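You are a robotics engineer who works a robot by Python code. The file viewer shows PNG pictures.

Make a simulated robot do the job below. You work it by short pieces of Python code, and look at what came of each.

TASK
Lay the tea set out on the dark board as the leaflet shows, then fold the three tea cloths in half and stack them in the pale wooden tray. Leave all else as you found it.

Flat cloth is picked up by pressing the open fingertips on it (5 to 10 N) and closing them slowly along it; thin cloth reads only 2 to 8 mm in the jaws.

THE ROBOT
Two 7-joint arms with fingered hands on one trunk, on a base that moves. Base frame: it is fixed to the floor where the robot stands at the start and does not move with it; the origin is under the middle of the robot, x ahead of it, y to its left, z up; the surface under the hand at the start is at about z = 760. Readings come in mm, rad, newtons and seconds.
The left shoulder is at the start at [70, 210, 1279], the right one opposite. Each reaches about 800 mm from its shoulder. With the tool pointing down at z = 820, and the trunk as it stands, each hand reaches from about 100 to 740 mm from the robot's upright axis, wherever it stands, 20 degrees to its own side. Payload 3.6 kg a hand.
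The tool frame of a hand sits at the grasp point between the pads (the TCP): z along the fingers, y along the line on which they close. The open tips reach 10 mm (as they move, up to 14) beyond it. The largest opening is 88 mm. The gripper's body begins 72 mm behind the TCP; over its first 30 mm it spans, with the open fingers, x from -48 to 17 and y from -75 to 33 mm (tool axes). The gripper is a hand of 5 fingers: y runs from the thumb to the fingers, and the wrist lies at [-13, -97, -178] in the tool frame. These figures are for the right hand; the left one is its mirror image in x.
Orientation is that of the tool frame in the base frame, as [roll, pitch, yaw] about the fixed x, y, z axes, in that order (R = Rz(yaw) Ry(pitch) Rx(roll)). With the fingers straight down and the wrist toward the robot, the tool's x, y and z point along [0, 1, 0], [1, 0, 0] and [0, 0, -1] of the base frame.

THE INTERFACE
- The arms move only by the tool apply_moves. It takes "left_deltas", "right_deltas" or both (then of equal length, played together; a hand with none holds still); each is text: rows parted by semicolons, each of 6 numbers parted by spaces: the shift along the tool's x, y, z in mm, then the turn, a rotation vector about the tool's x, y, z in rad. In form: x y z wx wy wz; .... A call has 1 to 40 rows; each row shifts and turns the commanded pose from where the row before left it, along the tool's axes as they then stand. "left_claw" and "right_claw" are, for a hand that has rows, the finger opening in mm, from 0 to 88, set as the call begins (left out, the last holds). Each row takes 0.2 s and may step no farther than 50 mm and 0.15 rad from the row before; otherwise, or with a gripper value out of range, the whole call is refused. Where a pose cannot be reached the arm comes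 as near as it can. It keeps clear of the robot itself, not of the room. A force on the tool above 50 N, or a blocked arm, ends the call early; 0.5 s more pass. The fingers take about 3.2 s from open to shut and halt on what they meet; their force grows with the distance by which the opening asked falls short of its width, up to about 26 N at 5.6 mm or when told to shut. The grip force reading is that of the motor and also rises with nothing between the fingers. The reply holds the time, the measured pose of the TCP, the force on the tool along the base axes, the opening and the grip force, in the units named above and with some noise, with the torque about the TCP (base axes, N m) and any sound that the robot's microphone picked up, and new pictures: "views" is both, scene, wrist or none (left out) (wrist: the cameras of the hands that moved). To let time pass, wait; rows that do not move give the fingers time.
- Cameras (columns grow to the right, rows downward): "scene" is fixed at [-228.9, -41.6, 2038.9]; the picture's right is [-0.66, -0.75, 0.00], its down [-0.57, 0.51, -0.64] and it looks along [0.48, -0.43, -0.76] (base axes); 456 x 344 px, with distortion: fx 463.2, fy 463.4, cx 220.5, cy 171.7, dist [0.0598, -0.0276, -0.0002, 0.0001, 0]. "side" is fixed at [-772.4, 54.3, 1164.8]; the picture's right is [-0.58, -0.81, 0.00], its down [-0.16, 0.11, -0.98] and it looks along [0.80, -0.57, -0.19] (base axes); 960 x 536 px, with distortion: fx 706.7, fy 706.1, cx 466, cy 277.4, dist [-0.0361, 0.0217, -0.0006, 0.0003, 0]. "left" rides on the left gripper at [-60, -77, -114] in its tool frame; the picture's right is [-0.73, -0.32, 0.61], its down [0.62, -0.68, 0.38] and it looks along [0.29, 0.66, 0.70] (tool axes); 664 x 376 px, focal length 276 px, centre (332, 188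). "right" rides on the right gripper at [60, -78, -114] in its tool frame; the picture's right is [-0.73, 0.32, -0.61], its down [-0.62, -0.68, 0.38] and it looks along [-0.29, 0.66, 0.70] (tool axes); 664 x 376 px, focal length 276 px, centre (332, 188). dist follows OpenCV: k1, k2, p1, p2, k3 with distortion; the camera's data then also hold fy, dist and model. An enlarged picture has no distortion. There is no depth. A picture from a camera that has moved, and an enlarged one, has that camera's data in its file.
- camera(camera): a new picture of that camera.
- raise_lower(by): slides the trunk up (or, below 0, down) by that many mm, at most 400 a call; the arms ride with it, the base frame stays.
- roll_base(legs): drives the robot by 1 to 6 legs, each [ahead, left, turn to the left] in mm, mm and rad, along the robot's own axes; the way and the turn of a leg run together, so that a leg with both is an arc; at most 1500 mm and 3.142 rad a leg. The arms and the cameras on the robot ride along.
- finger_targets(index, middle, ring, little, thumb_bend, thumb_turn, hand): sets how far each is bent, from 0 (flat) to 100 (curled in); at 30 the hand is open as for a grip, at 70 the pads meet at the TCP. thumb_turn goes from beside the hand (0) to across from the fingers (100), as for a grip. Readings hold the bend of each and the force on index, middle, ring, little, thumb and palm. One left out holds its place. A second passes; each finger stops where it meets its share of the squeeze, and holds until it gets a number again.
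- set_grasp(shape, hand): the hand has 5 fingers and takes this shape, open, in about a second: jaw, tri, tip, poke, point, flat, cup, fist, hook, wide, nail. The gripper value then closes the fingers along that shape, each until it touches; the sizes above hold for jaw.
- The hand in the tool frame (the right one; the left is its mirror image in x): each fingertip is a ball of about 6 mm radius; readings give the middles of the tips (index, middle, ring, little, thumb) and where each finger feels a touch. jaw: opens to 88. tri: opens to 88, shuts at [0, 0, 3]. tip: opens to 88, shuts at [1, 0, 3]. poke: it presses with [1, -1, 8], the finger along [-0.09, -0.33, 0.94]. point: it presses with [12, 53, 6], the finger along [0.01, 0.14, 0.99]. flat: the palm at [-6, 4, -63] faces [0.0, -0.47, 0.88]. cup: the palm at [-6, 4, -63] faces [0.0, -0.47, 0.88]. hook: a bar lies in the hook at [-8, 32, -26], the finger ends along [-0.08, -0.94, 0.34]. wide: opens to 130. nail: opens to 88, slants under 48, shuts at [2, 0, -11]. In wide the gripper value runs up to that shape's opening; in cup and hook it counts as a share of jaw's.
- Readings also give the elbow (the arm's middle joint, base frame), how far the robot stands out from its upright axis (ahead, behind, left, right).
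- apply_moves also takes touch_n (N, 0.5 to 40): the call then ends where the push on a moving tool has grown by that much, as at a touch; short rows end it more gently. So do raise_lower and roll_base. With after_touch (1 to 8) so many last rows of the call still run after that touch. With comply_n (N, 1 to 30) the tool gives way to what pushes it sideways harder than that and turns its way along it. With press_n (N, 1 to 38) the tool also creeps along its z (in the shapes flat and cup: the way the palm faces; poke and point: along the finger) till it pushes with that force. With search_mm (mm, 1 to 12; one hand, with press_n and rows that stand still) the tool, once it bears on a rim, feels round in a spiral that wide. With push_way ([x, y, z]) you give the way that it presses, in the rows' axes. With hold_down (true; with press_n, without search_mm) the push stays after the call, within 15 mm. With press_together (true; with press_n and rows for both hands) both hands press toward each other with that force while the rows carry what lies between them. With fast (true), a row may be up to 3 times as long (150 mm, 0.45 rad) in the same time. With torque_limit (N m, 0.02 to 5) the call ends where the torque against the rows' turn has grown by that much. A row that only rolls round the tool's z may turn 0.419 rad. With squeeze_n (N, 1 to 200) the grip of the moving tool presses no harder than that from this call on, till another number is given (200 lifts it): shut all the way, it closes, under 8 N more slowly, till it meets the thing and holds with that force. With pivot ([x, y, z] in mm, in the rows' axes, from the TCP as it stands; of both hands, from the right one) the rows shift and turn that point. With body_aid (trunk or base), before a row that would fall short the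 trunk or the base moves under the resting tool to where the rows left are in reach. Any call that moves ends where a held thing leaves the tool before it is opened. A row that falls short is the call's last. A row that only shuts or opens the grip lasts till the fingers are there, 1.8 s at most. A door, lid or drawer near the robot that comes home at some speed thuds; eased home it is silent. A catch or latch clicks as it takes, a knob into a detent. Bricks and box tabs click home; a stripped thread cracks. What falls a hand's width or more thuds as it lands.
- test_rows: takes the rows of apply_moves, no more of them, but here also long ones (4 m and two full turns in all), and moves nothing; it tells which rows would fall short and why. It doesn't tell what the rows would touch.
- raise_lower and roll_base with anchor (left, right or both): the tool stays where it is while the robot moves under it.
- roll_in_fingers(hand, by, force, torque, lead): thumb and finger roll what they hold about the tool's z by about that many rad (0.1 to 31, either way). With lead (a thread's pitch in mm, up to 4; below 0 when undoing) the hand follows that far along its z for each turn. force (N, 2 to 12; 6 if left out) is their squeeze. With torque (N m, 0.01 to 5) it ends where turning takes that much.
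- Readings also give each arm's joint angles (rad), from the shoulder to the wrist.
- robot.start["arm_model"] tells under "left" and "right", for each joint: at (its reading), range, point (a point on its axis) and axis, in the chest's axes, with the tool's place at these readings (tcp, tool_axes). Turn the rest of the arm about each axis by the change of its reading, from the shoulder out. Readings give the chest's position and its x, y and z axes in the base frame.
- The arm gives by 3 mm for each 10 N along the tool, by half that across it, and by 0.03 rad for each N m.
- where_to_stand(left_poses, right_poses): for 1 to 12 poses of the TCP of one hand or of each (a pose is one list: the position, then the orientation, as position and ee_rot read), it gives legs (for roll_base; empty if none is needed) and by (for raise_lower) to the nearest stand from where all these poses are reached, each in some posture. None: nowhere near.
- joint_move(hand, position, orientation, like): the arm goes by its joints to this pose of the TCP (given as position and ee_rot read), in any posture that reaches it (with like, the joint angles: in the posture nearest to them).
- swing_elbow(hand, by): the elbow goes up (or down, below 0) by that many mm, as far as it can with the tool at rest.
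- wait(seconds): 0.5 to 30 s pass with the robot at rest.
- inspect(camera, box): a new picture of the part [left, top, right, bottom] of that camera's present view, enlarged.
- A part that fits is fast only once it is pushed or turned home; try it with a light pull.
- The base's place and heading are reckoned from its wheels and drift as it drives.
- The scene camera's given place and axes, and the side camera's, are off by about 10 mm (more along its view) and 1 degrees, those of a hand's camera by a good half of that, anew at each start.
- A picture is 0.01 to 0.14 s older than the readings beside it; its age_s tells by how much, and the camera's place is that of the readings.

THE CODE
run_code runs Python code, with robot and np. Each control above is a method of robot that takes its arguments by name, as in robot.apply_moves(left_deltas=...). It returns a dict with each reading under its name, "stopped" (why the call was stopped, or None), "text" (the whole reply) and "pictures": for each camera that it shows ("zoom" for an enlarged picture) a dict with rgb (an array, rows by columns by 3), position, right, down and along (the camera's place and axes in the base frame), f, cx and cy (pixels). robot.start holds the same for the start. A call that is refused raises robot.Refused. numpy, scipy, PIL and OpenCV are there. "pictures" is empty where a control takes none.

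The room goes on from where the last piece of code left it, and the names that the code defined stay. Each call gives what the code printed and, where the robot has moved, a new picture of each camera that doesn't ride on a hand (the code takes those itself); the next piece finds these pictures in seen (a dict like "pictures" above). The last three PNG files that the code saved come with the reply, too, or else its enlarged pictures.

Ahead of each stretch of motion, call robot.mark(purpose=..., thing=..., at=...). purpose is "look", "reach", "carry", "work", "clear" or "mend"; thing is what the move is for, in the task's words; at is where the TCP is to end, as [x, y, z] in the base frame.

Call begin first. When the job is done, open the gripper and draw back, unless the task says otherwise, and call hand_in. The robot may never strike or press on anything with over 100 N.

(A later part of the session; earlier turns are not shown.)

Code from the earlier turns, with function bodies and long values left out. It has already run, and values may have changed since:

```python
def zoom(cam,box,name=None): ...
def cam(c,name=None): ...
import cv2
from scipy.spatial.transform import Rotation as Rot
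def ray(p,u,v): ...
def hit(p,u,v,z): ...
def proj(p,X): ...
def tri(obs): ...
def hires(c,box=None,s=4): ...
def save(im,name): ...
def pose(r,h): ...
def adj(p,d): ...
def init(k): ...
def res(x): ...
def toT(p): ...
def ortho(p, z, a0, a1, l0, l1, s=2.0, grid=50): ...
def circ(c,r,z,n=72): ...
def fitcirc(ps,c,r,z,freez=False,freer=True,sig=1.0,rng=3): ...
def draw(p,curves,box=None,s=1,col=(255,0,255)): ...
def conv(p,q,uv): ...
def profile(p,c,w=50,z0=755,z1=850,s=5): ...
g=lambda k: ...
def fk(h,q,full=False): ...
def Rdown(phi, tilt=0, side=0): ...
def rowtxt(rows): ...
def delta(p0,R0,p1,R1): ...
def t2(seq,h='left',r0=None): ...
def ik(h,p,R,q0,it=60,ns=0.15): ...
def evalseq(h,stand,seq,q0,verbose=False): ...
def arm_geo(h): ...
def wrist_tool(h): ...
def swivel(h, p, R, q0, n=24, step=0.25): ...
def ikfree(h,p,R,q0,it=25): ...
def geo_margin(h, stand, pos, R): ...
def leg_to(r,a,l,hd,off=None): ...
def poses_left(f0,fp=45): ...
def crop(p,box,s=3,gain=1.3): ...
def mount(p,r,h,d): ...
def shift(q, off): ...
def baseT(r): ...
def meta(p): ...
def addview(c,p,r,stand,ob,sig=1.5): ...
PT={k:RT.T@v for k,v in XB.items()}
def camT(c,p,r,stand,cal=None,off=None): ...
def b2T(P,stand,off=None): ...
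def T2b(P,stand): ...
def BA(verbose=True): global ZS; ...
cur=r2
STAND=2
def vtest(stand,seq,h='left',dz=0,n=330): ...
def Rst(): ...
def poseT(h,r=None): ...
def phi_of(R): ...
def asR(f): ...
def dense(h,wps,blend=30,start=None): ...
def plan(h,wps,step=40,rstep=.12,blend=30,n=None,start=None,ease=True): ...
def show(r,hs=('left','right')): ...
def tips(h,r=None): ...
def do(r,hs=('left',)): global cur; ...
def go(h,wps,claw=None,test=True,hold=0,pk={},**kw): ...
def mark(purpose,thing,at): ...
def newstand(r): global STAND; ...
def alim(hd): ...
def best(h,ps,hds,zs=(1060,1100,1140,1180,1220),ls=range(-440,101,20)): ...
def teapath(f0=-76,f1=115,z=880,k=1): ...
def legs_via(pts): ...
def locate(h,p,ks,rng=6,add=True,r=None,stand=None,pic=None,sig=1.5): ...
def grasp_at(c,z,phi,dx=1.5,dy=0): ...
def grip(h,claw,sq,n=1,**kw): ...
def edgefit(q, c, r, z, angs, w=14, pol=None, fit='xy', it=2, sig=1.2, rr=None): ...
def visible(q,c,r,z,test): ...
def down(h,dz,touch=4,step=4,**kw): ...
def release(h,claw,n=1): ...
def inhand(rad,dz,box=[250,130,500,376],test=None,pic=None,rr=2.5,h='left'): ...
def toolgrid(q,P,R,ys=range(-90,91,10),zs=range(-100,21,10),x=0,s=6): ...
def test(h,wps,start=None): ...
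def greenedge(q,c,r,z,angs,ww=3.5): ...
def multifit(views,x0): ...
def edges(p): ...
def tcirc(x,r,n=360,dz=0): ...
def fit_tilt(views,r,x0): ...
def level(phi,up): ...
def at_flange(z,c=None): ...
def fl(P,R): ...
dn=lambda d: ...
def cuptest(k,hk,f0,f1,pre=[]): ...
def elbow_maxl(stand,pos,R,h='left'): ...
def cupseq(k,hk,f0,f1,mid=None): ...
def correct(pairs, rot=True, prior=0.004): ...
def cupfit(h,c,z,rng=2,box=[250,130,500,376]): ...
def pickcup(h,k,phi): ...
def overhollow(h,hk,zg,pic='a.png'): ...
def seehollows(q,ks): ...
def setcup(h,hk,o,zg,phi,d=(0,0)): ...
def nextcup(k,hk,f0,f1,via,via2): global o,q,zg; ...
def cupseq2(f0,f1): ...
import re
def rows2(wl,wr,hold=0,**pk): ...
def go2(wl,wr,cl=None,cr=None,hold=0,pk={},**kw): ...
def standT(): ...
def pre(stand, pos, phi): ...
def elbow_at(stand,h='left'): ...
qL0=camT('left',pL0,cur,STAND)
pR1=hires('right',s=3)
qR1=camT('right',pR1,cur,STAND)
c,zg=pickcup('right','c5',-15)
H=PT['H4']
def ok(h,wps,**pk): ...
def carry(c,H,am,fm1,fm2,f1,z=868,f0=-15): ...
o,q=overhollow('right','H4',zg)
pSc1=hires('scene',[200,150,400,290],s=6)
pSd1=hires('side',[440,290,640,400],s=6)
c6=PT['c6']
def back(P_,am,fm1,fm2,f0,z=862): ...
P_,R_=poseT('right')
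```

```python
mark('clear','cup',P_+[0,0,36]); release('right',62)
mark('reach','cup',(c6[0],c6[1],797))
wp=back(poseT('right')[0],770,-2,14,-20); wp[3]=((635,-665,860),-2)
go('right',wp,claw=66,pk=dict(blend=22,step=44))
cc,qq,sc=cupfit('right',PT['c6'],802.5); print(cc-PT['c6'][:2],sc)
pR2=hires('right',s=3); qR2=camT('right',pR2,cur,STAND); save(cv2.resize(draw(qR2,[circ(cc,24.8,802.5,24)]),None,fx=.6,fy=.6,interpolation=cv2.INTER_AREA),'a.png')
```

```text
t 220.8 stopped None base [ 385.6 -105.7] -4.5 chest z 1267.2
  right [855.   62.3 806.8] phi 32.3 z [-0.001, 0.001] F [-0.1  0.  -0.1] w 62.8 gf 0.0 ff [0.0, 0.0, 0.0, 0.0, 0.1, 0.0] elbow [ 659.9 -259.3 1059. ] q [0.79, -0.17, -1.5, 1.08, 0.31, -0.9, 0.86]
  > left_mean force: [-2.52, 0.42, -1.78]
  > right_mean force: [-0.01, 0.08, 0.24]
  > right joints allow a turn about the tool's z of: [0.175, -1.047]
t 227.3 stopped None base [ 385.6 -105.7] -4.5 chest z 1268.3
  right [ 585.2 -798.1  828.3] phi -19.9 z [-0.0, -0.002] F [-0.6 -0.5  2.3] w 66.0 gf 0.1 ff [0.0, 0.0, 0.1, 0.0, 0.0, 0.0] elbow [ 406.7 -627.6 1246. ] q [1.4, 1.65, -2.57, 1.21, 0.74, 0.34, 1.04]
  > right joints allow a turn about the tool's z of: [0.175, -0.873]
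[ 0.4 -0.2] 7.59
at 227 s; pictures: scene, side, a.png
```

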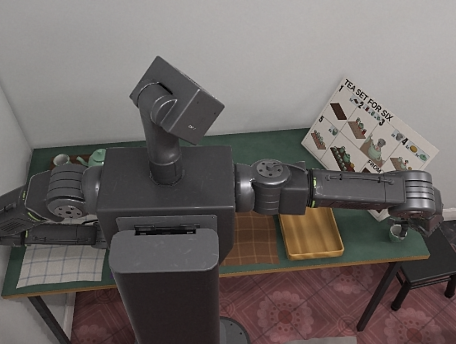

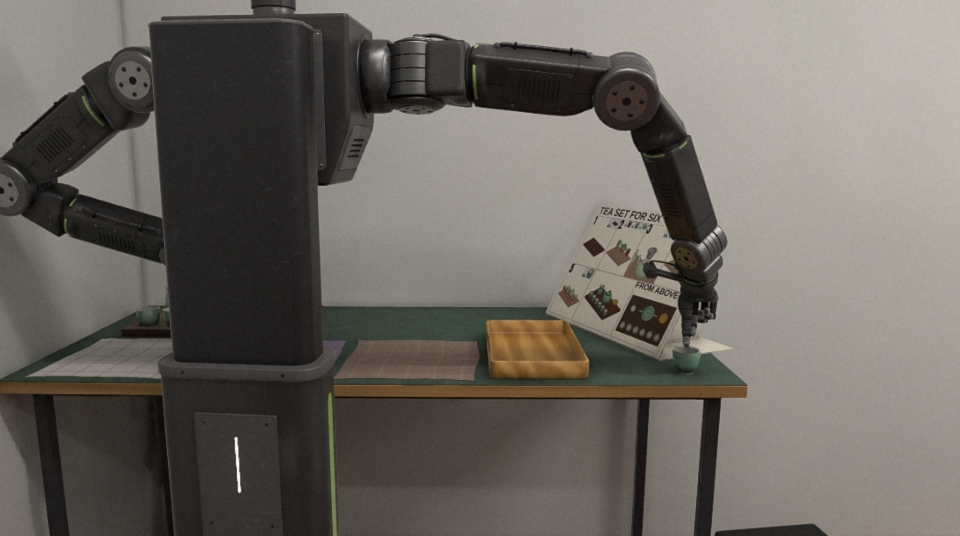

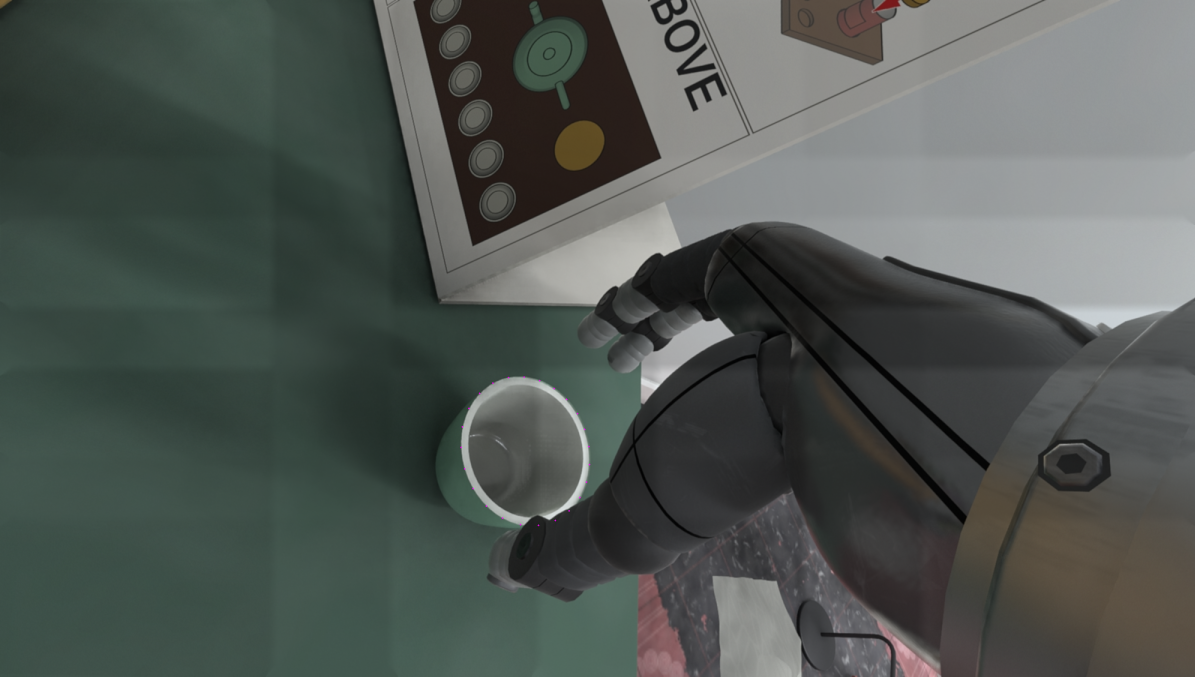

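```python
c,zg=pickcup('right','c6',-20)
H=PT['H5']
def carry6(am,fm1,fm2,f1,z=868,f0=-20):
    return [((*c,846),f0),((c[0]+(am-c[0])*.36,-650,z),fm1),((am,-400,z),fm2),((845,-140,860),(fm2+3*f1)/4),((H[0],H[1]-20,850),f1),((H[0],H[1],846),f1),((H[0],H[1],834),f1)]
for am in(750,790):
    for fm1 in(-15,-5,8):
        print(am,fm1,[ok('right',carry6(am,fm1,fm2,22),blend=25,step=42) for fm2 in(0,12,22)])
```

```text
cup [ 0.4 -0.2] 7.73
t 228.4 stopped None base [ 385.6 -105.7] -4.5 chest z 1268.3
  right [ 586.8 -797.7  797.1] phi -19.9 z [0.0, -0.0] F [-0.1 -0.7  2.3] w 66.0 gf 0.0 ff [0.0, 0.0, 0.0, 0.0, 0.1, 0.0] elbow [ 453.3 -627.2 1226. ] q [1.14, 1.46, -2.58, 1.09, 1.22, 0.5, 0.81]
  > right joints allow a turn about the tool's z of: [0.175, -0.698]
t 229.8 stopped None base [ 385.6 -105.7] -4.5 chest z 1268.3
  right [ 586.7 -797.9  797. ] phi -19.9 z [-0.0, -0.002] F [-0.9 -0.6  2.3] w 40.2 gf 7.3 ff [3.2, 3.6, 0.1, 0.0, 7.1, 0.0] elbow [ 453.3 -627.2 1226. ] q [1.14, 1.46, -2.58, 1.09, 1.21, 0.5, 0.81]
  > left_mean force: [-2.35, 0.62, -1.12]
  > right_mean force: [-0.89, -0.28, 2.42]
  > right_touch: [[6.0, 22.4, 3.3], [-6.9, 21.2, 2.6], -, -, [0.6, -24.0, 2.4]]
  > right joints allow a turn about the tool's z of: [0.175, -0.698]
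750 -15 ['OK', 'OK', 'OK']
750 -5 ['OK', 'OK', 'OK']
750 8 ['OK', 'OK', 'OK']
790 -15 ['OK', 'OK', 'OK']
790 -5 ['OK', 'OK', 'OK']
790 8 ['OK', 'OK', 'OK']
at 230 s; pictures: scene, side, 1436_zoom.png, 1437_zoom.png, 1438_zoom.png
```

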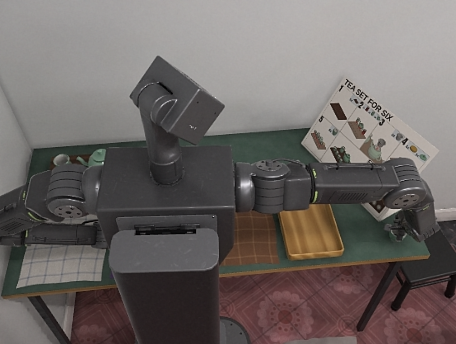

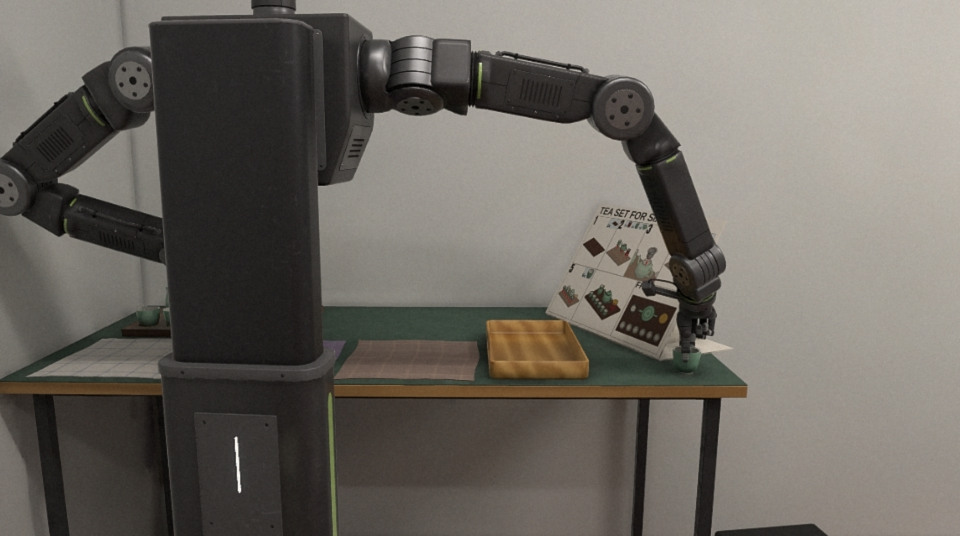

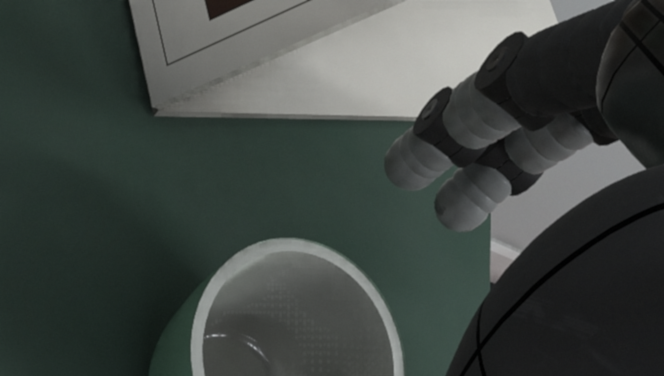

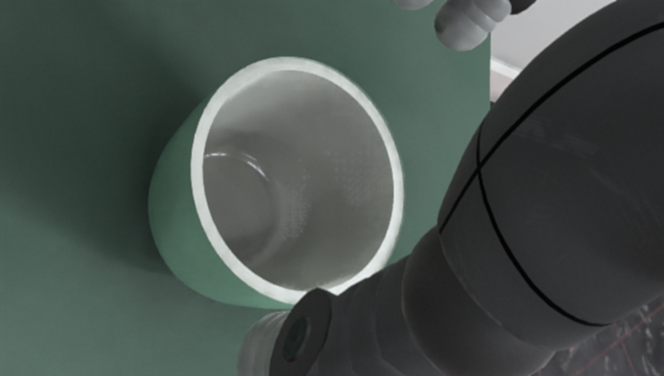

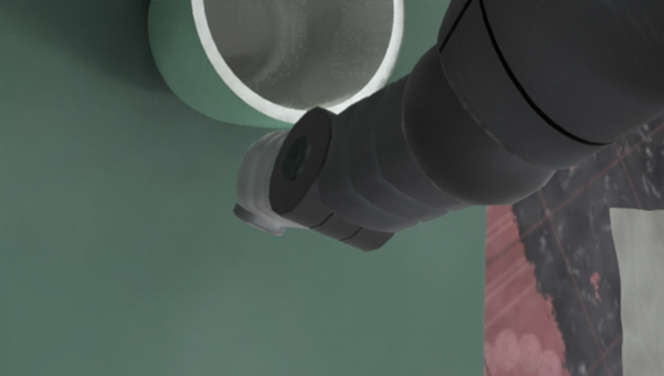

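```python
mark('carry','cup',(H[0],H[1],zg+10))
wp=carry6(765,-8,10,22); wp[1]=((632,-655,868),-8)
go('right',wp,pk=dict(blend=25,step=42))
o,q=overhollow('right','H5',zg); qH5=q
```

```text
t 235.9 stopped None base [ 385.6 -105.7] -4.5 chest z 1267.6
  right [858.   -1.9 836. ] phi 21.7 z [-0.0, 0.002] F [ 0.1 -0.3  0. ] w 40.2 gf 7.3 ff [3.3, 3.6, 0.1, 0.0, 7.0, 0.1] elbow [ 720.8 -312.8 1135. ] q [1.16, -0.01, -1.93, 1.4, 0.49, -0.98, 1.45]
  > right_touch: [[5.2, 22.5, 3.4], [-7.1, 21.4, 3.2], -, -, [0.5, -24.2, 2.0]]
  > right joints allow a turn about the tool's z of: [0.873, -0.698]
in hand [-1.6  0.2] 3.76
at 236 s; pictures: scene, side, a.png
```

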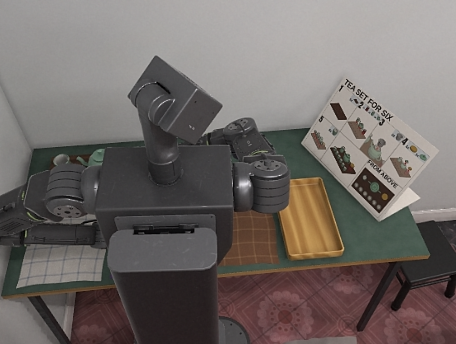

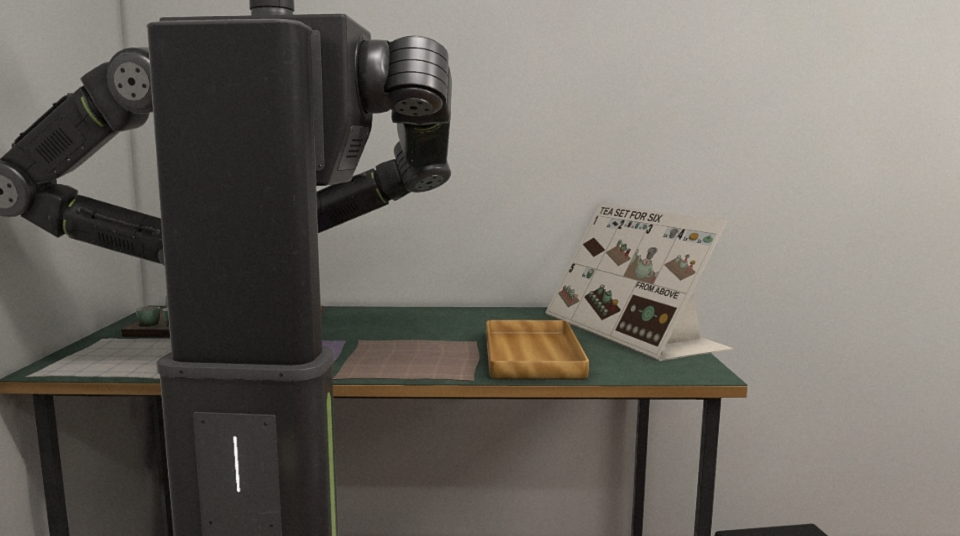

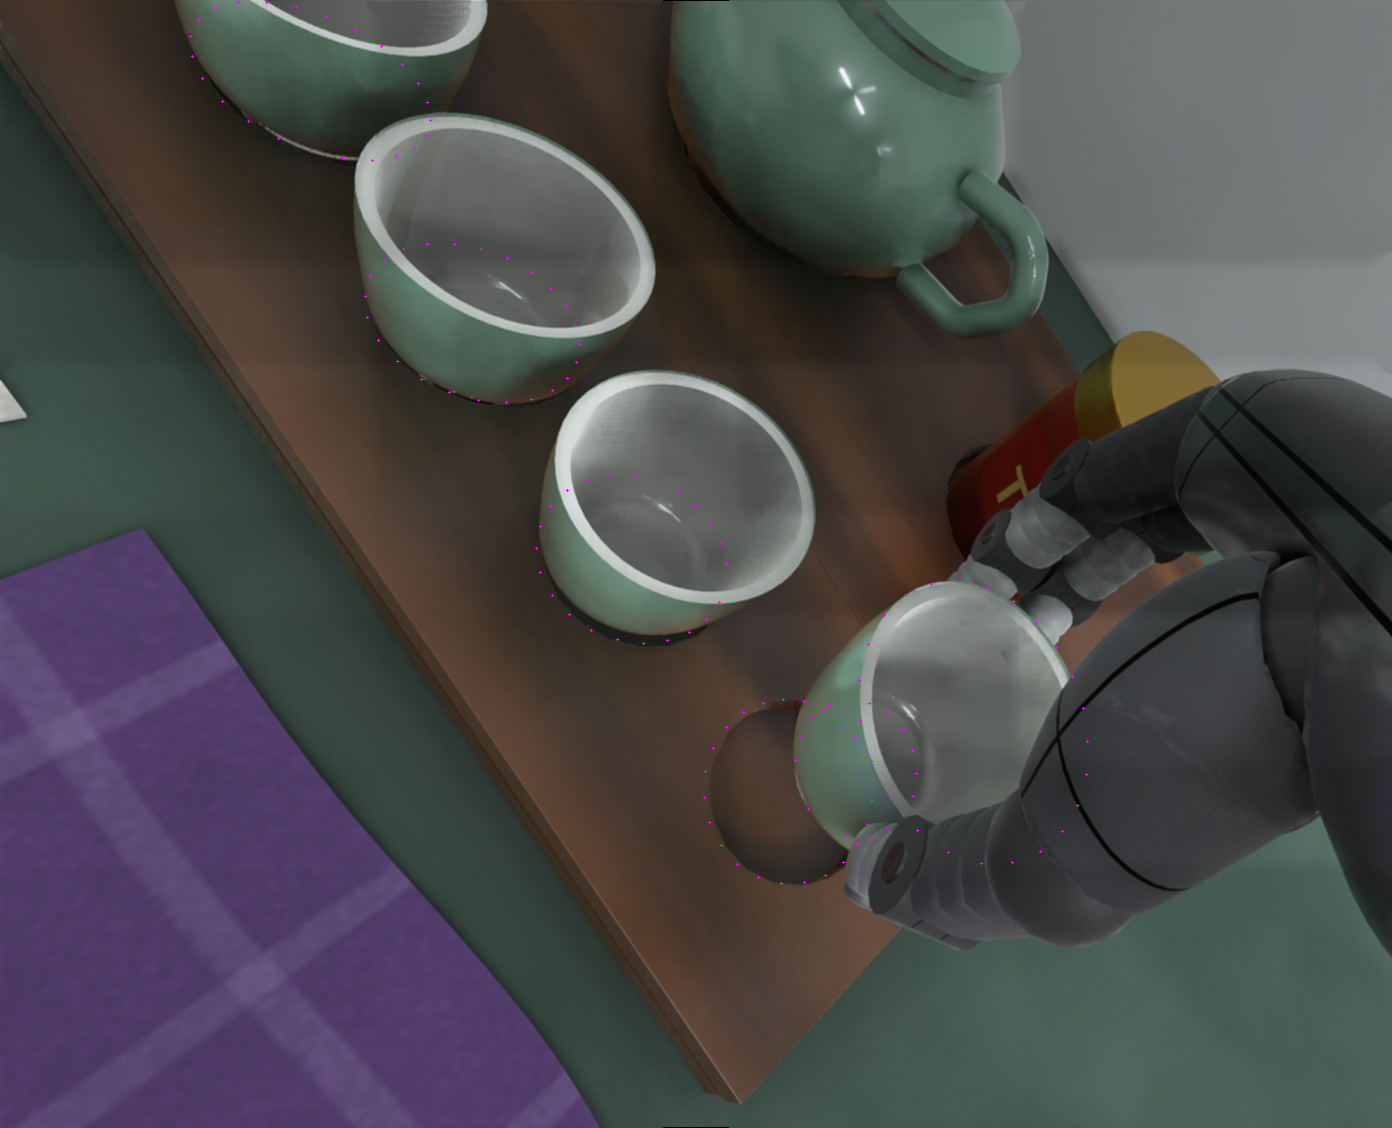

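```python
setcup('right','H5',o,zg,22,d=np.array([.5,-.4]))
pL2=hires('left',s=3); qL2=camT('left',pL2,cur,STAND); save(crop(pL2['rgb'],[400,0,1400,560],1.4) if False else cv2.resize(pL2['rgb'][0:560,400:1400],None,fx=1.3,fy=1.3),'a.png')
save(ortho(qL2,761,500,820,-180,160,s=3),'b.png')
qS=camT('scene',pSc1,cur,STAND); save(ortho(qS,797,500,880,-680,-400,s=2.5),'c.png')
```

```text
t 237.3 stopped None base [ 385.6 -105.7] -4.5 chest z 1267.0
  right [854.7   0.2 813.3] phi 22.2 z [-0.001, -0.001] F [-0.2 -0.4  0.3] w 39.6 gf 7.4 ff [2.6, 3.6, 0.0, 0.0, 6.5, 0.1] elbow [ 708.4 -309.4 1113. ] q [1.07, -0.02, -1.89, 1.33, 0.43, -0.96, 1.4]
  > right_touch: [[6.4, 20.9, 3.2], [-7.3, 22.3, 3.1], -, -, [-0.7, -24.2, 3.0]]
  > right joints allow a turn about the tool's z of: [0.873, -0.698]
every row is in reach
t 238.7 stopped stopped in row 4 (right hand): the force on the tool changed by as much as was asked; the commanded pose now lies on the row's line, as far along as the tool got base [ 385.6 -105.7] -4.5 chest z 1267.0
  right [854.7  -0.3 806.7] phi 22.2 z [-0.001, -0.001] F [-0.7  0.3  0.4] w 39.3 gf 7.3 ff [2.7, 3.9, 0.0, 0.0, 6.6, 0.0] elbow [ 705.9 -307.5 1108. ] q [1.06, -0.02, -1.89, 1.31, 0.42, -0.95, 1.4]
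  > right_touch: [[6.2, 21.2, 3.4], [-6.8, 21.9, 2.5], -, -, [-1.3, -24.3, 1.3]]
  > right joints allow a turn about the tool's z of: [0.873, -0.698]
  > stopped in row 4 (right hand): the force on the tool changed by as much as was asked; the commanded pose now lies on the row's line, as far along as the tool got
rise 9.700000000000045
at 239 s; pictures: scene, side, a.png, b.png, c.png
```

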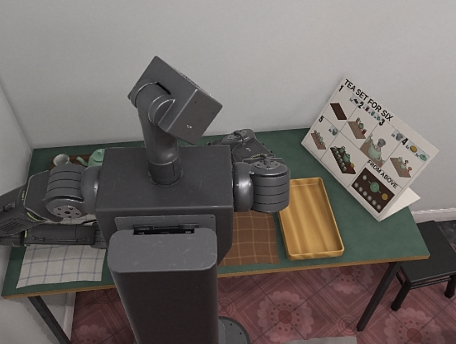

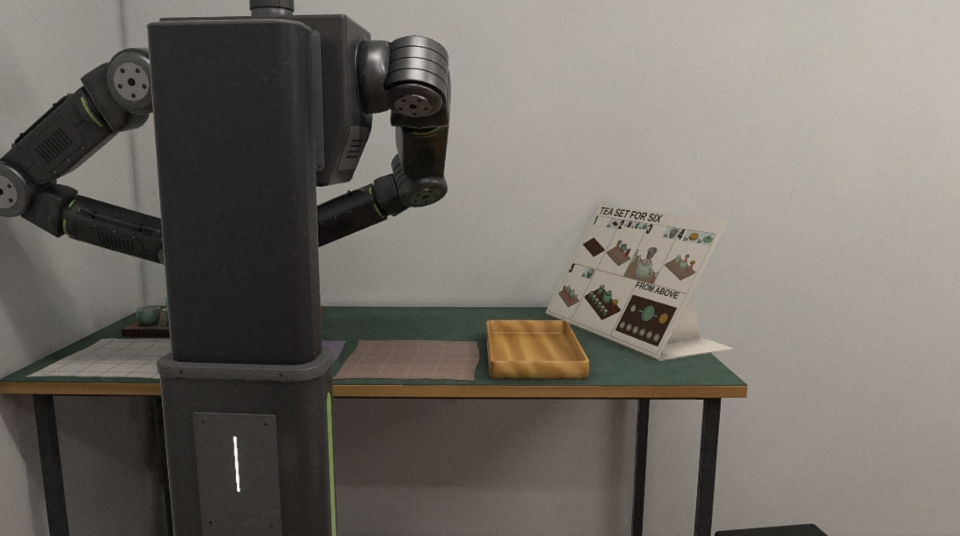

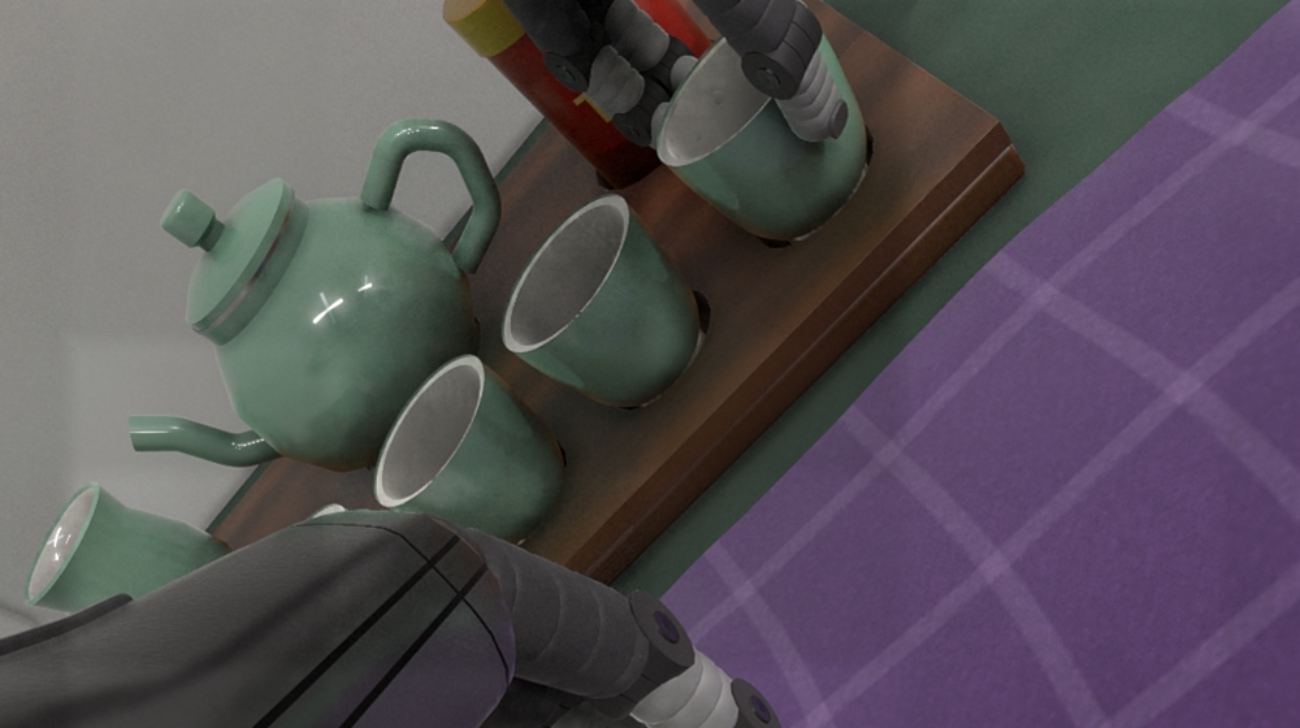

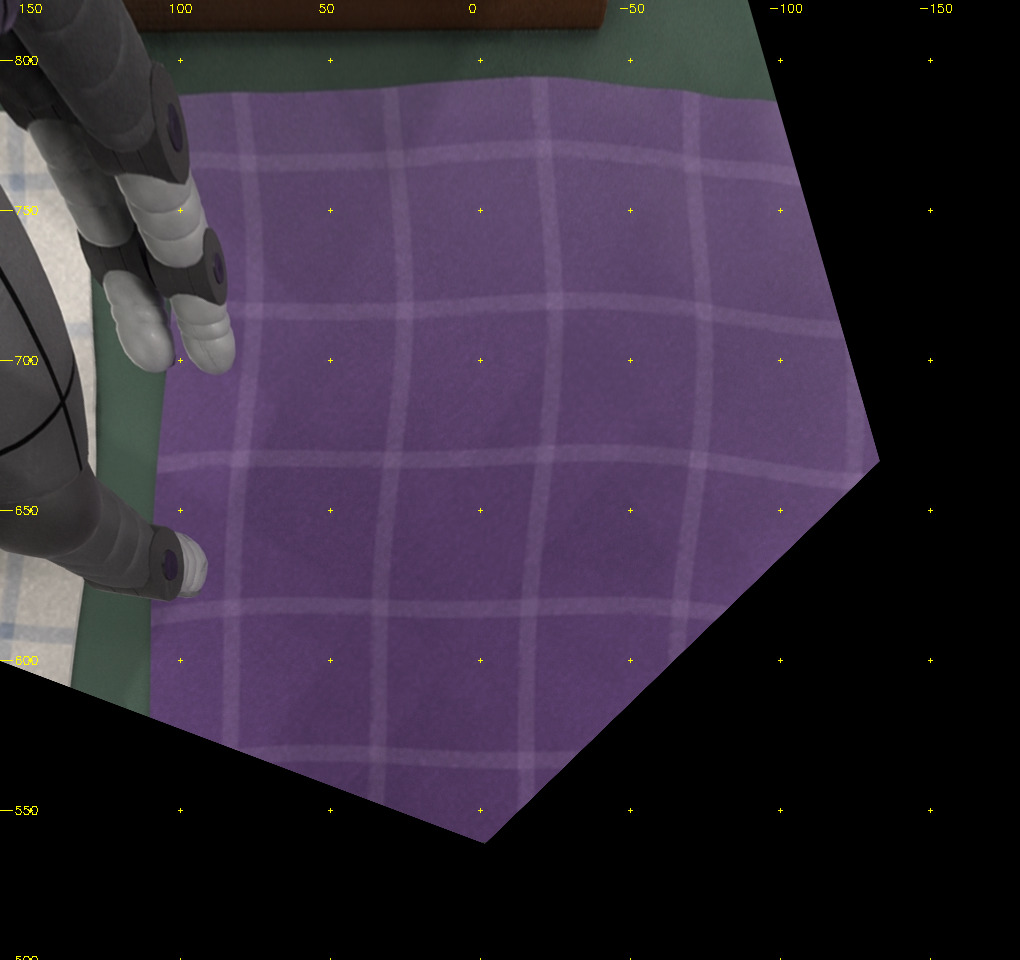

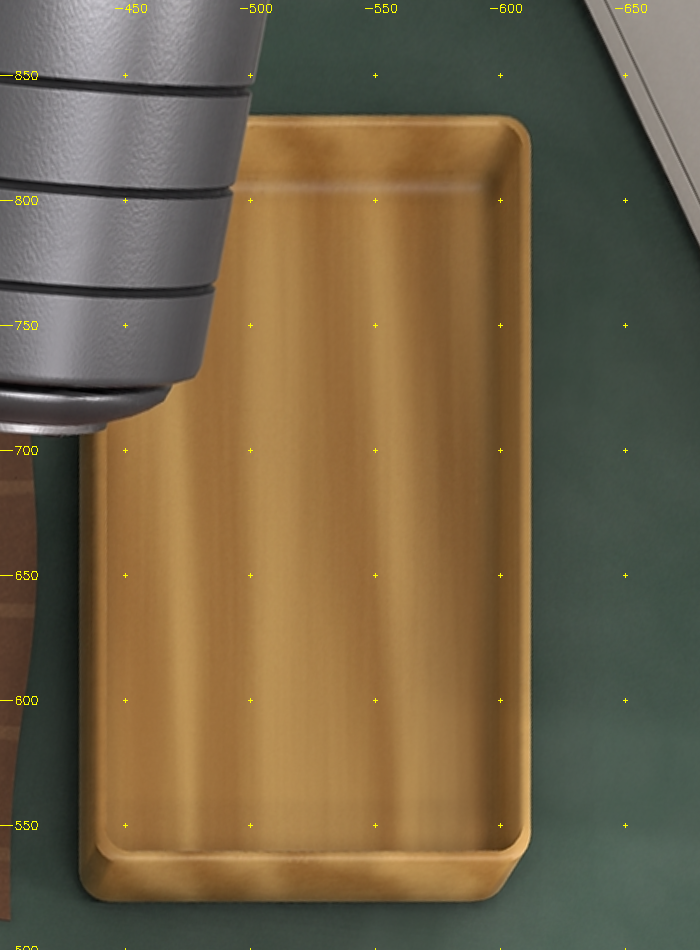

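```python
qD=camT('side',pSd1,cur,STAND); qR1=camT('right',pR1,dict(cur,**{}),STAND) if False else qR1
def rect(a0,a1,l0,l1,z,n=40):
    t=np.linspace(0,1,n)[:,None]; C=np.array([[a0,l0,z],[a1,l0,z],[a1,l1,z],[a0,l1,z],[a0,l0,z]],float)
    return np.concatenate([C[i]*(1-t)+C[i+1]*t for i in range(4)])
def showtray(a0,a1,l0,l1,zr,w=5,zf=765):
    cs=[rect(a0,a1,l0,l1,zr),rect(a0+w,a1-w,l0+w,l1-w,zr),rect(a0,a1,l0,l1,759),rect(a0+w,a1-w,l0+w,l1-w,zf)]
    save(draw(qD,cs),'a.png'); save(draw(qS,cs),'b.png'); save(draw(qR1,cs)[:900,:900],'c.png')
showtray(538,839,-615,-438,790)
```

```text
at 239 s; pictures: a.png, b.png, c.png
```

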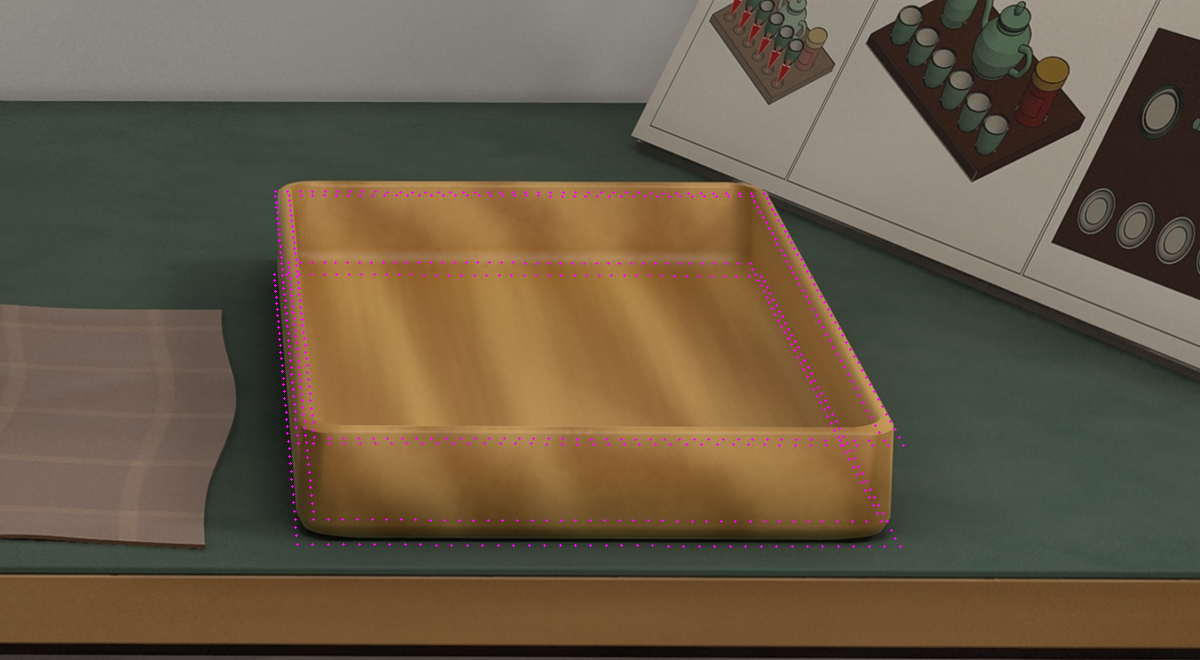

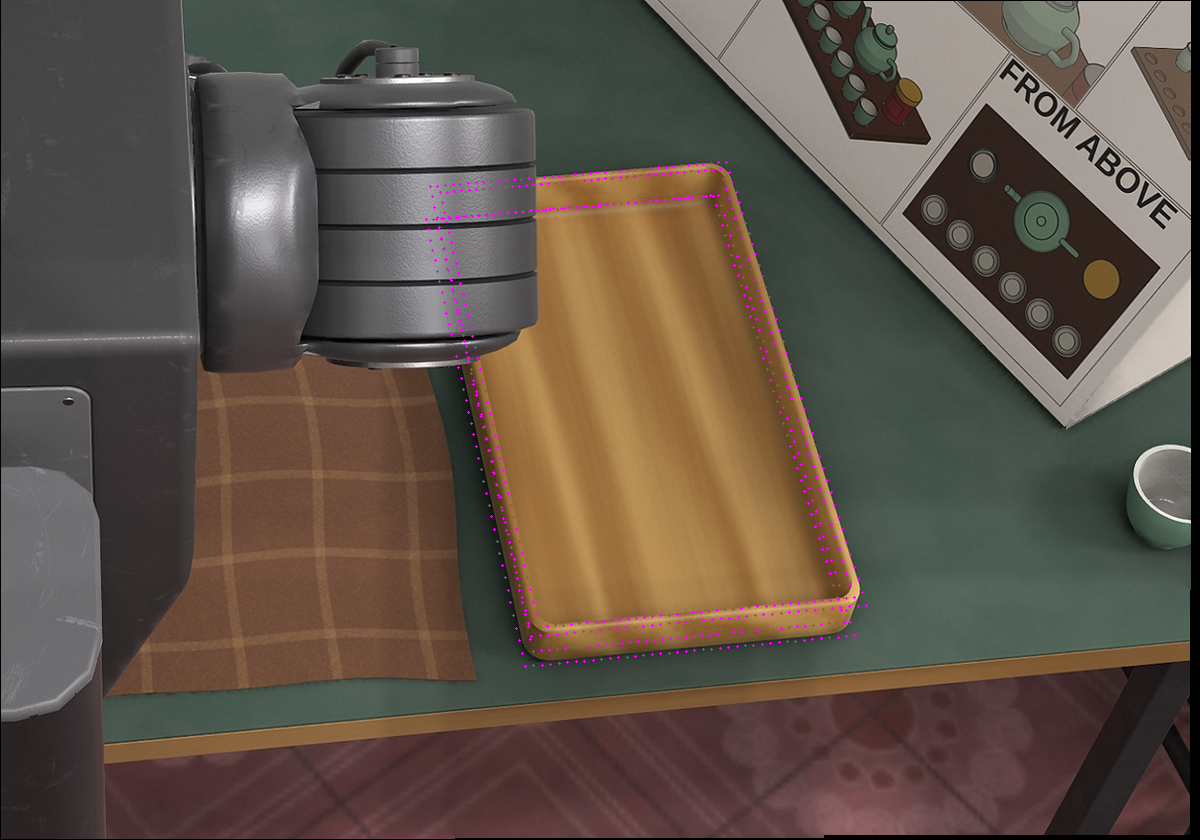

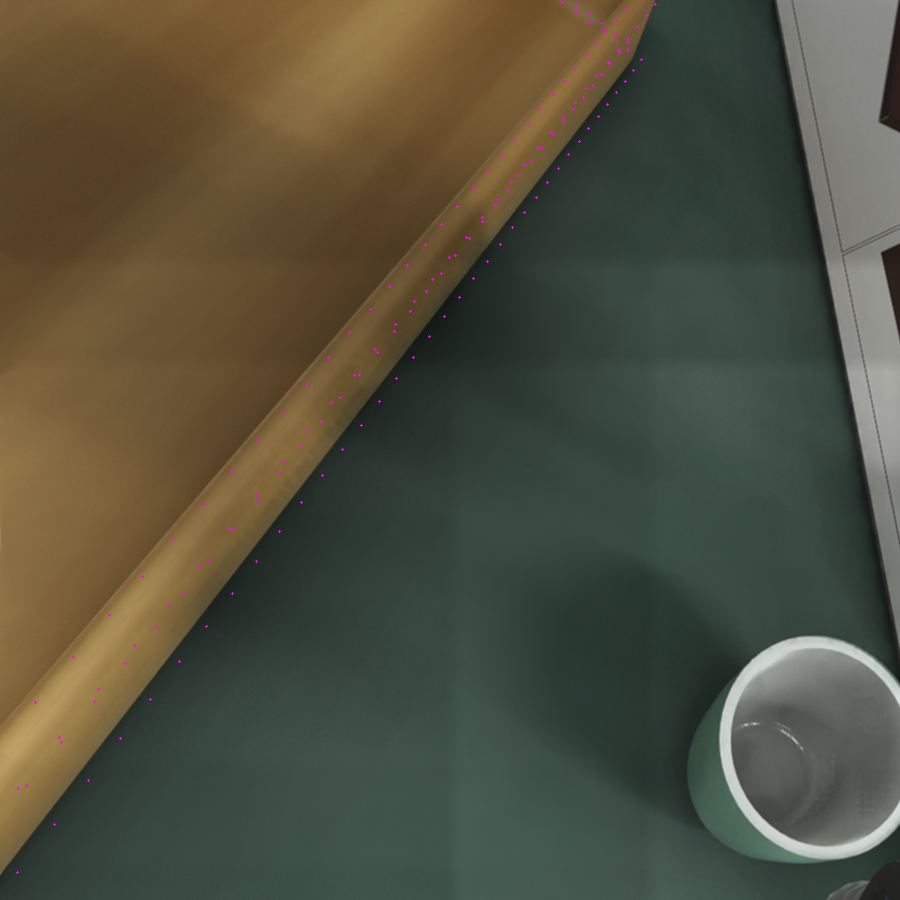

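```python
TRAY=dict(a0=541,a1=831,l0=-608,l1=-443,zr=795,zf=765)
save(ortho(qL0,761,500,820,-330,60,s=2.5),'a.png')
print(cur['left_fingertips'],cur['left_bend']); print(tips('left'))
def pair(M,phi,s,tilt=0):
    u=np.array([-np.sin(np.radians(phi)),np.cos(np.radians(phi)),0]); M=np.array(M,float); R=Rdown(phi,tilt)
    return (M+s*u,R),(M-s*u,R)
def vtest2(stand,seq,s=94.5,dz=0,n=400):
    a,l,hd=stand; Rb=Rot.from_euler('z',hd,degrees=True).as_matrix()
    x,y,th=cur['robot x, y, heading']; Rc=Rot.from_euler('z',th).as_matrix(); arg={}
    for i,h in enumerate(('left','right')):
        p0,R0=pose(cur,h); rows=[]
        for e in seq:
            st_=e[3] if len(e)>3 else None
            pos,RR=pair(e[0],e[1],s,e[2] if len(e)>2 else 0)[i]
            if st_ is None: pp=Rc@Rb.T@(pos-[a,l,dz])+[x,y,0]; RR=Rc@Rb.T@RR
            else:
                R2=Rot.from_euler('z',st_[2],degrees=True).as_matrix(); pp=Rc@R2.T@(pos-[st_[0],st_[1],dz])+[x,y,0]; RR=Rc@R2.T@RR
            rows.append(delta(p0,R0,pp,RR)); p0,R0=pp,RR
        arg[h+'_deltas']=rowtxt(rows)
    t=robot.test_rows(**arg)['text']
    if t.startswith('every'): return 'OK'
    return ' || '.join(ln[:1]+' '+(re.search(r'\((row \d+: [^;(]*)',ln).group(1) if re.search(r'\((row \d+: [^;(]*)',ln) else ln[:80]) for ln in t.split('\n') if 'fall short' in ln)[:n]
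S0=tuple(standT())
for up in [(660,-17,925),(690,-90,925),(720,-120,925),(700,-160,925)]:
  for ph in(-2,-15):
    seq=[((660,-17,850),-2,0,S0),((660,-17,768),-2,0,S0),((660,-17,830),-2,0,S0),(up,ph,0,S0)]
    L=pair(up,ph,94.5)[0]
    print(up,ph,vtest2(S0,seq),np.round(elbow_maxl((*S0,1267),*L)))
```

```text
[[-7.8, 26.4, 3.2], [7.3, 26.4, 2.9], [21.3, -5.2, -46.8], [29.8, -7.0, -52.0], [-0.1, -27.1, 2.0]] [52.0, 52.0, 95.0, 96.0, 50.0, 100.0]
[[ -7.8  26.4   3.2]
 [  7.3  26.4   2.9]
 [ 21.3  -5.2 -46.8]
 [ 29.8  -7.  -52. ]
 [ -0.1 -27.1   2. ]]
(660, -17, 925) -2 l row 4: joint 4 at its end  || r row 4: the arm would meet the robot's body [380. 191.]
(660, -17, 925) -15 l row 4: joint 4 at its end  || r row 4: the arm would meet the robot's body [389. 206.]
(690, -90, 925) -2 l row 4: joint 4, 6 at its end  || r row 4: the arm would meet the robot's body [313. 223.]
(690, -90, 925) -15 l row 4: joint 4 at its end  || r row 4: the arm would meet the robot's body [331. 234.]
(720, -120, 925) -2 l row 4: the arm would meet the robot's body || r row 4: the arm would meet the robot's body [282. 253.]
(720, -120, 925) -15 r row 4: the arm would meet the robot's body [301. 264.]
(700, -160, 925) -2 l row 4: the arm would meet the robot's body || r row 4: joint 4, 6 at its end  [236. 262.]
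(700, -160, 925) -15 l row 4: the arm would meet the robot's body || r row 4: joint 4, 6 at its end  [260. 268.]
at 239 s; pictures: scene, side, a.png
```

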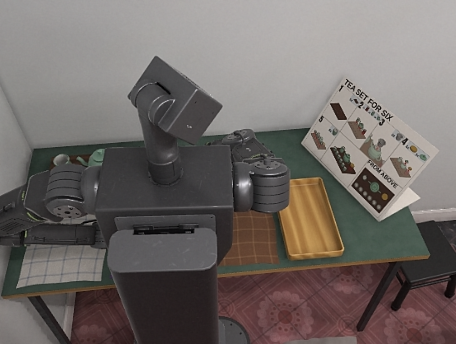

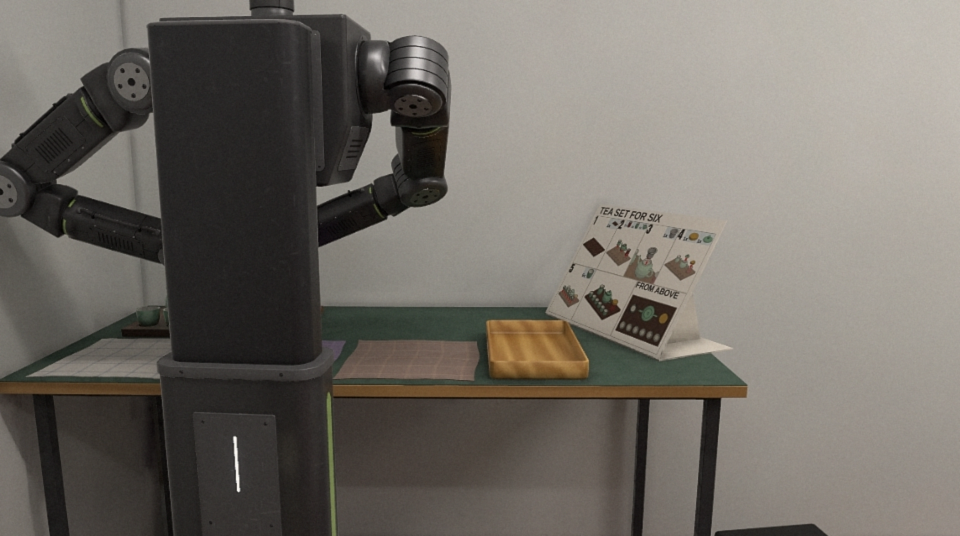

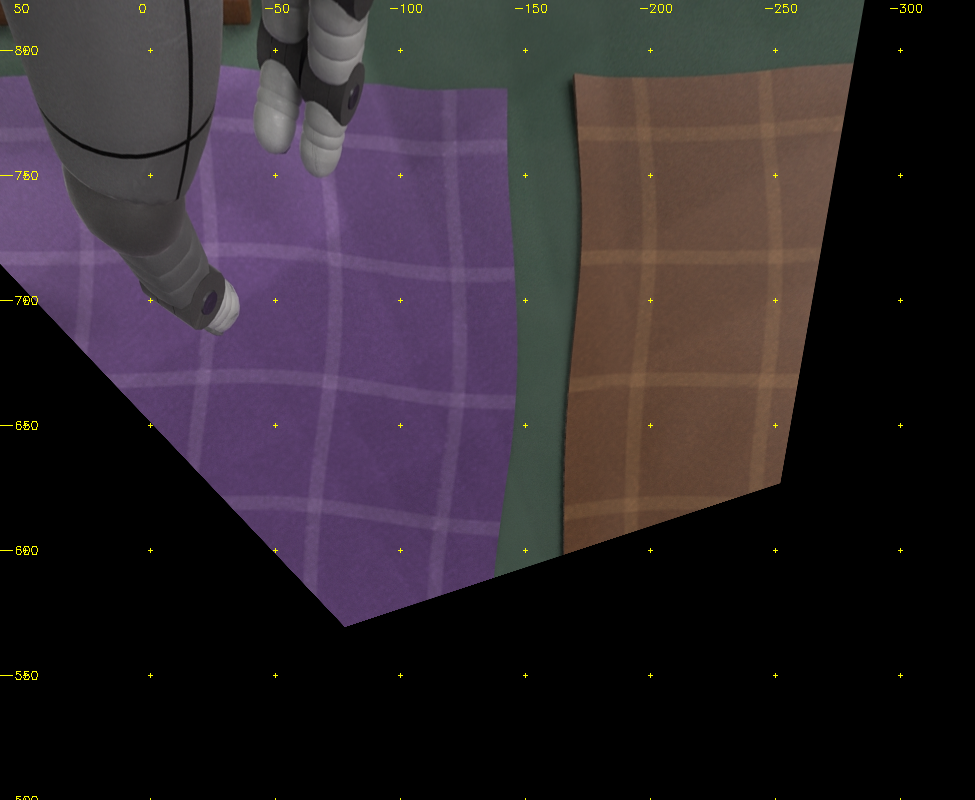

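```python
def trayseq(S): return [((686,-560,925),-90,0,S),((686,-592,888),-90,0,S),((686,-545,840),-90,0,S),((686,-492,776),-90,0,S),((686,-480,850),-90,0,S)]
for dz in(70,100,130):
  for S in [(400,-105,-50),(400,-105,-60),(420,-105,-60),(400,-105,-70),(425,-105,-70)]:
    seq=[((700,-17,860),-2,0,S0),((660,-17,768),-2,0,S0),((660,-17,830),-2,0,S0),((680,-50,925),-4,0,S0)]+trayseq(S)
    print(dz,S,vtest2(S0,seq,dz=dz))
```

```text
70 (400, -105, -50) r row 5: the arm would meet the robot's body
70 (400, -105, -60) r row 5: the arm would meet the robot's body
70 (420, -105, -60) r row 5: the arm would meet the robot's body
70 (400, -105, -70) r row 5: the arm would meet the robot's body
70 (425, -105, -70) r row 5: the arm would meet the robot's body
100 (400, -105, -50) OK
100 (400, -105, -60) OK
100 (420, -105, -60) OK
100 (400, -105, -70) r row 5: the arm would meet the robot's body
100 (425, -105, -70) OK
130 (400, -105, -50) l row 8: the arm is stretched
130 (400, -105, -60) OK
130 (420, -105, -60) OK
130 (400, -105, -70) r row 8: the arm would meet the robot's body
130 (425, -105, -70) OK
at 239 s; pictures: scene, side
```

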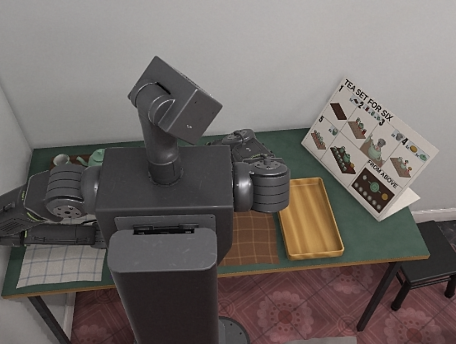

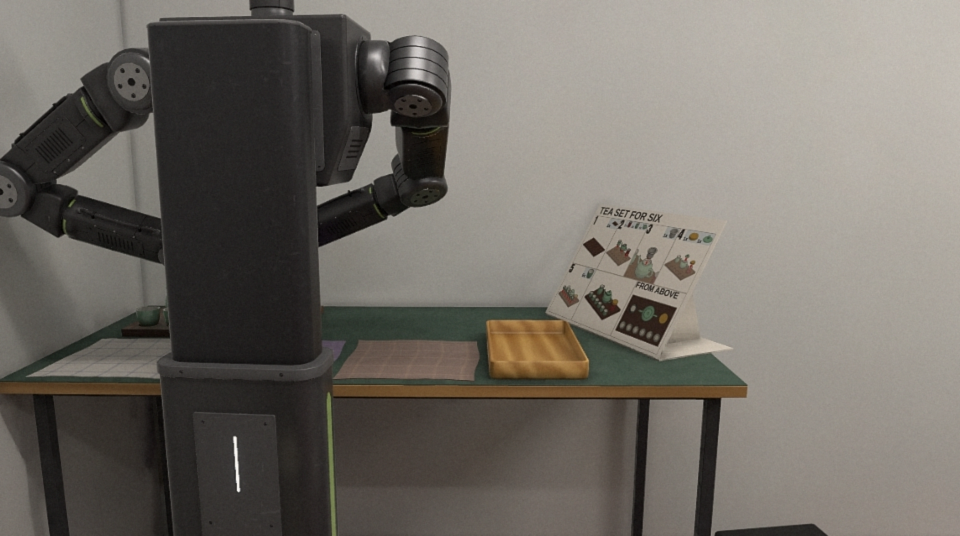

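```python
dz=115; ST=(410,-105,-57)
pre_=[((700,-17,860),-2,0,S0),((660,-17,768),-2,0,S0),((680,-50,925),-4,0,S0)]+trayseq(ST)
print(vtest2(S0,pre_,dz=dz))
for S in [ST,(400,-105,-45),(390,-105,-30),(390,-105,-20)]:
  for ph in(0,-90):
    seq=pre_+[((665,-291,850),ph,0,S),((665,-291,768),ph,0,S),((665,-291,880),ph,0,S),((675,-350,925),ph-10 if ph==0 else ph,0,S)]+trayseq(ST)
    print('brown',S,ph,vtest2(S0,seq,dz=dz))
for S in [(400,-80,45),(420,-60,55),(420,-40,65),(400,-60,30),(380,-60,20),(350,-40,10),(350,-20,0)]:
  for ph in(0,90):
    seq=pre_+[((662,257,850),ph,0,S),((662,257,768),ph,0,S),((662,257,880),ph,0,S),((662,240,925),ph,0,S)]+trayseq(ST)
    print('white',S,ph,vtest2(S0,seq,dz=dz),[np.round(elbow_maxl((*S,1267+dz),*pair((662,257,z),ph,94.5)[0])).tolist() for z in(768,925)])
```

```text
OK
brown (410, -105, -57) 0 OK
brown (410, -105, -57) -90 r row 11: the arm would meet the robot's body
brown (400, -105, -45) 0 OK
brown (400, -105, -45) -90 r row 9: the arm would meet the robot's body
brown (390, -105, -30) 0 OK
brown (390, -105, -30) -90 r row 9: the arm would meet the robot's body
brown (390, -105, -20) 0 OK
brown (390, -105, -20) -90 r row 9: the arm would meet the robot's body
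white (400, -80, 45) 0 r row 9: the arm would meet the robot's body [[334.0, 568.0], [411.0, 458.0]]
white (400, -80, 45) 90 l row 12: the arm would meet the robot's body [[300.0, 508.0], [371.0, 382.0]]
white (420, -60, 55) 0 r row 9: the arm would meet the robot's body [[324.0, 574.0], [407.0, 466.0]]
white (420, -60, 55) 90 OK [[294.0, 515.0], [367.0, 391.0]]
white (420, -40, 65) 0 r row 11: the arm would meet the robot's body [[289.0, 591.0], [393.0, 487.0]]
white (420, -40, 65) 90 l row 12: the arm would meet the robot's body [[276.0, 531.0], [354.0, 412.0]]
white (400, -60, 30) 0 r row 9: the arm would meet the robot's body [[397.0, 527.0], [458.0, 407.0]]
white (400, -60, 30) 90 l row 12: the arm would meet the robot's body || r row 10: the arm is stretched [[339.0, 481.0], [405.0, 345.0]]
white (380, -60, 20) 0 r row 9: the arm would meet the robot's body [[408.0, 518.0], [464.0, 395.0]]
white (380, -60, 20) 90 l row 12: the arm would meet the robot's body || r row 10: the arm would meet the robot's body [[347.0, 473.0], [411.0, 334.0]]
white (350, -40, 10) 0 r row 9: the arm would meet the robot's body [[426.0, 508.0], [482.0, 381.0]]
white (350, -40, 10) 90 l row 12: the arm would meet the robot's body || r row 9: the arm would meet the robot's body [[357.0, 470.0], [420.0, 330.0]]
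white (350, -20, 0) 0 r row 9: the arm would meet the robot's body [[444.0, 491.0], [496.0, 359.0]]
white (350, -20, 0) 90 l row 11: the arm would meet the robot's body || r row 9: the arm would meet the other arm [[370.0, 458.0], [430.0, 313.0]]
at 239 s; pictures: scene, side
```

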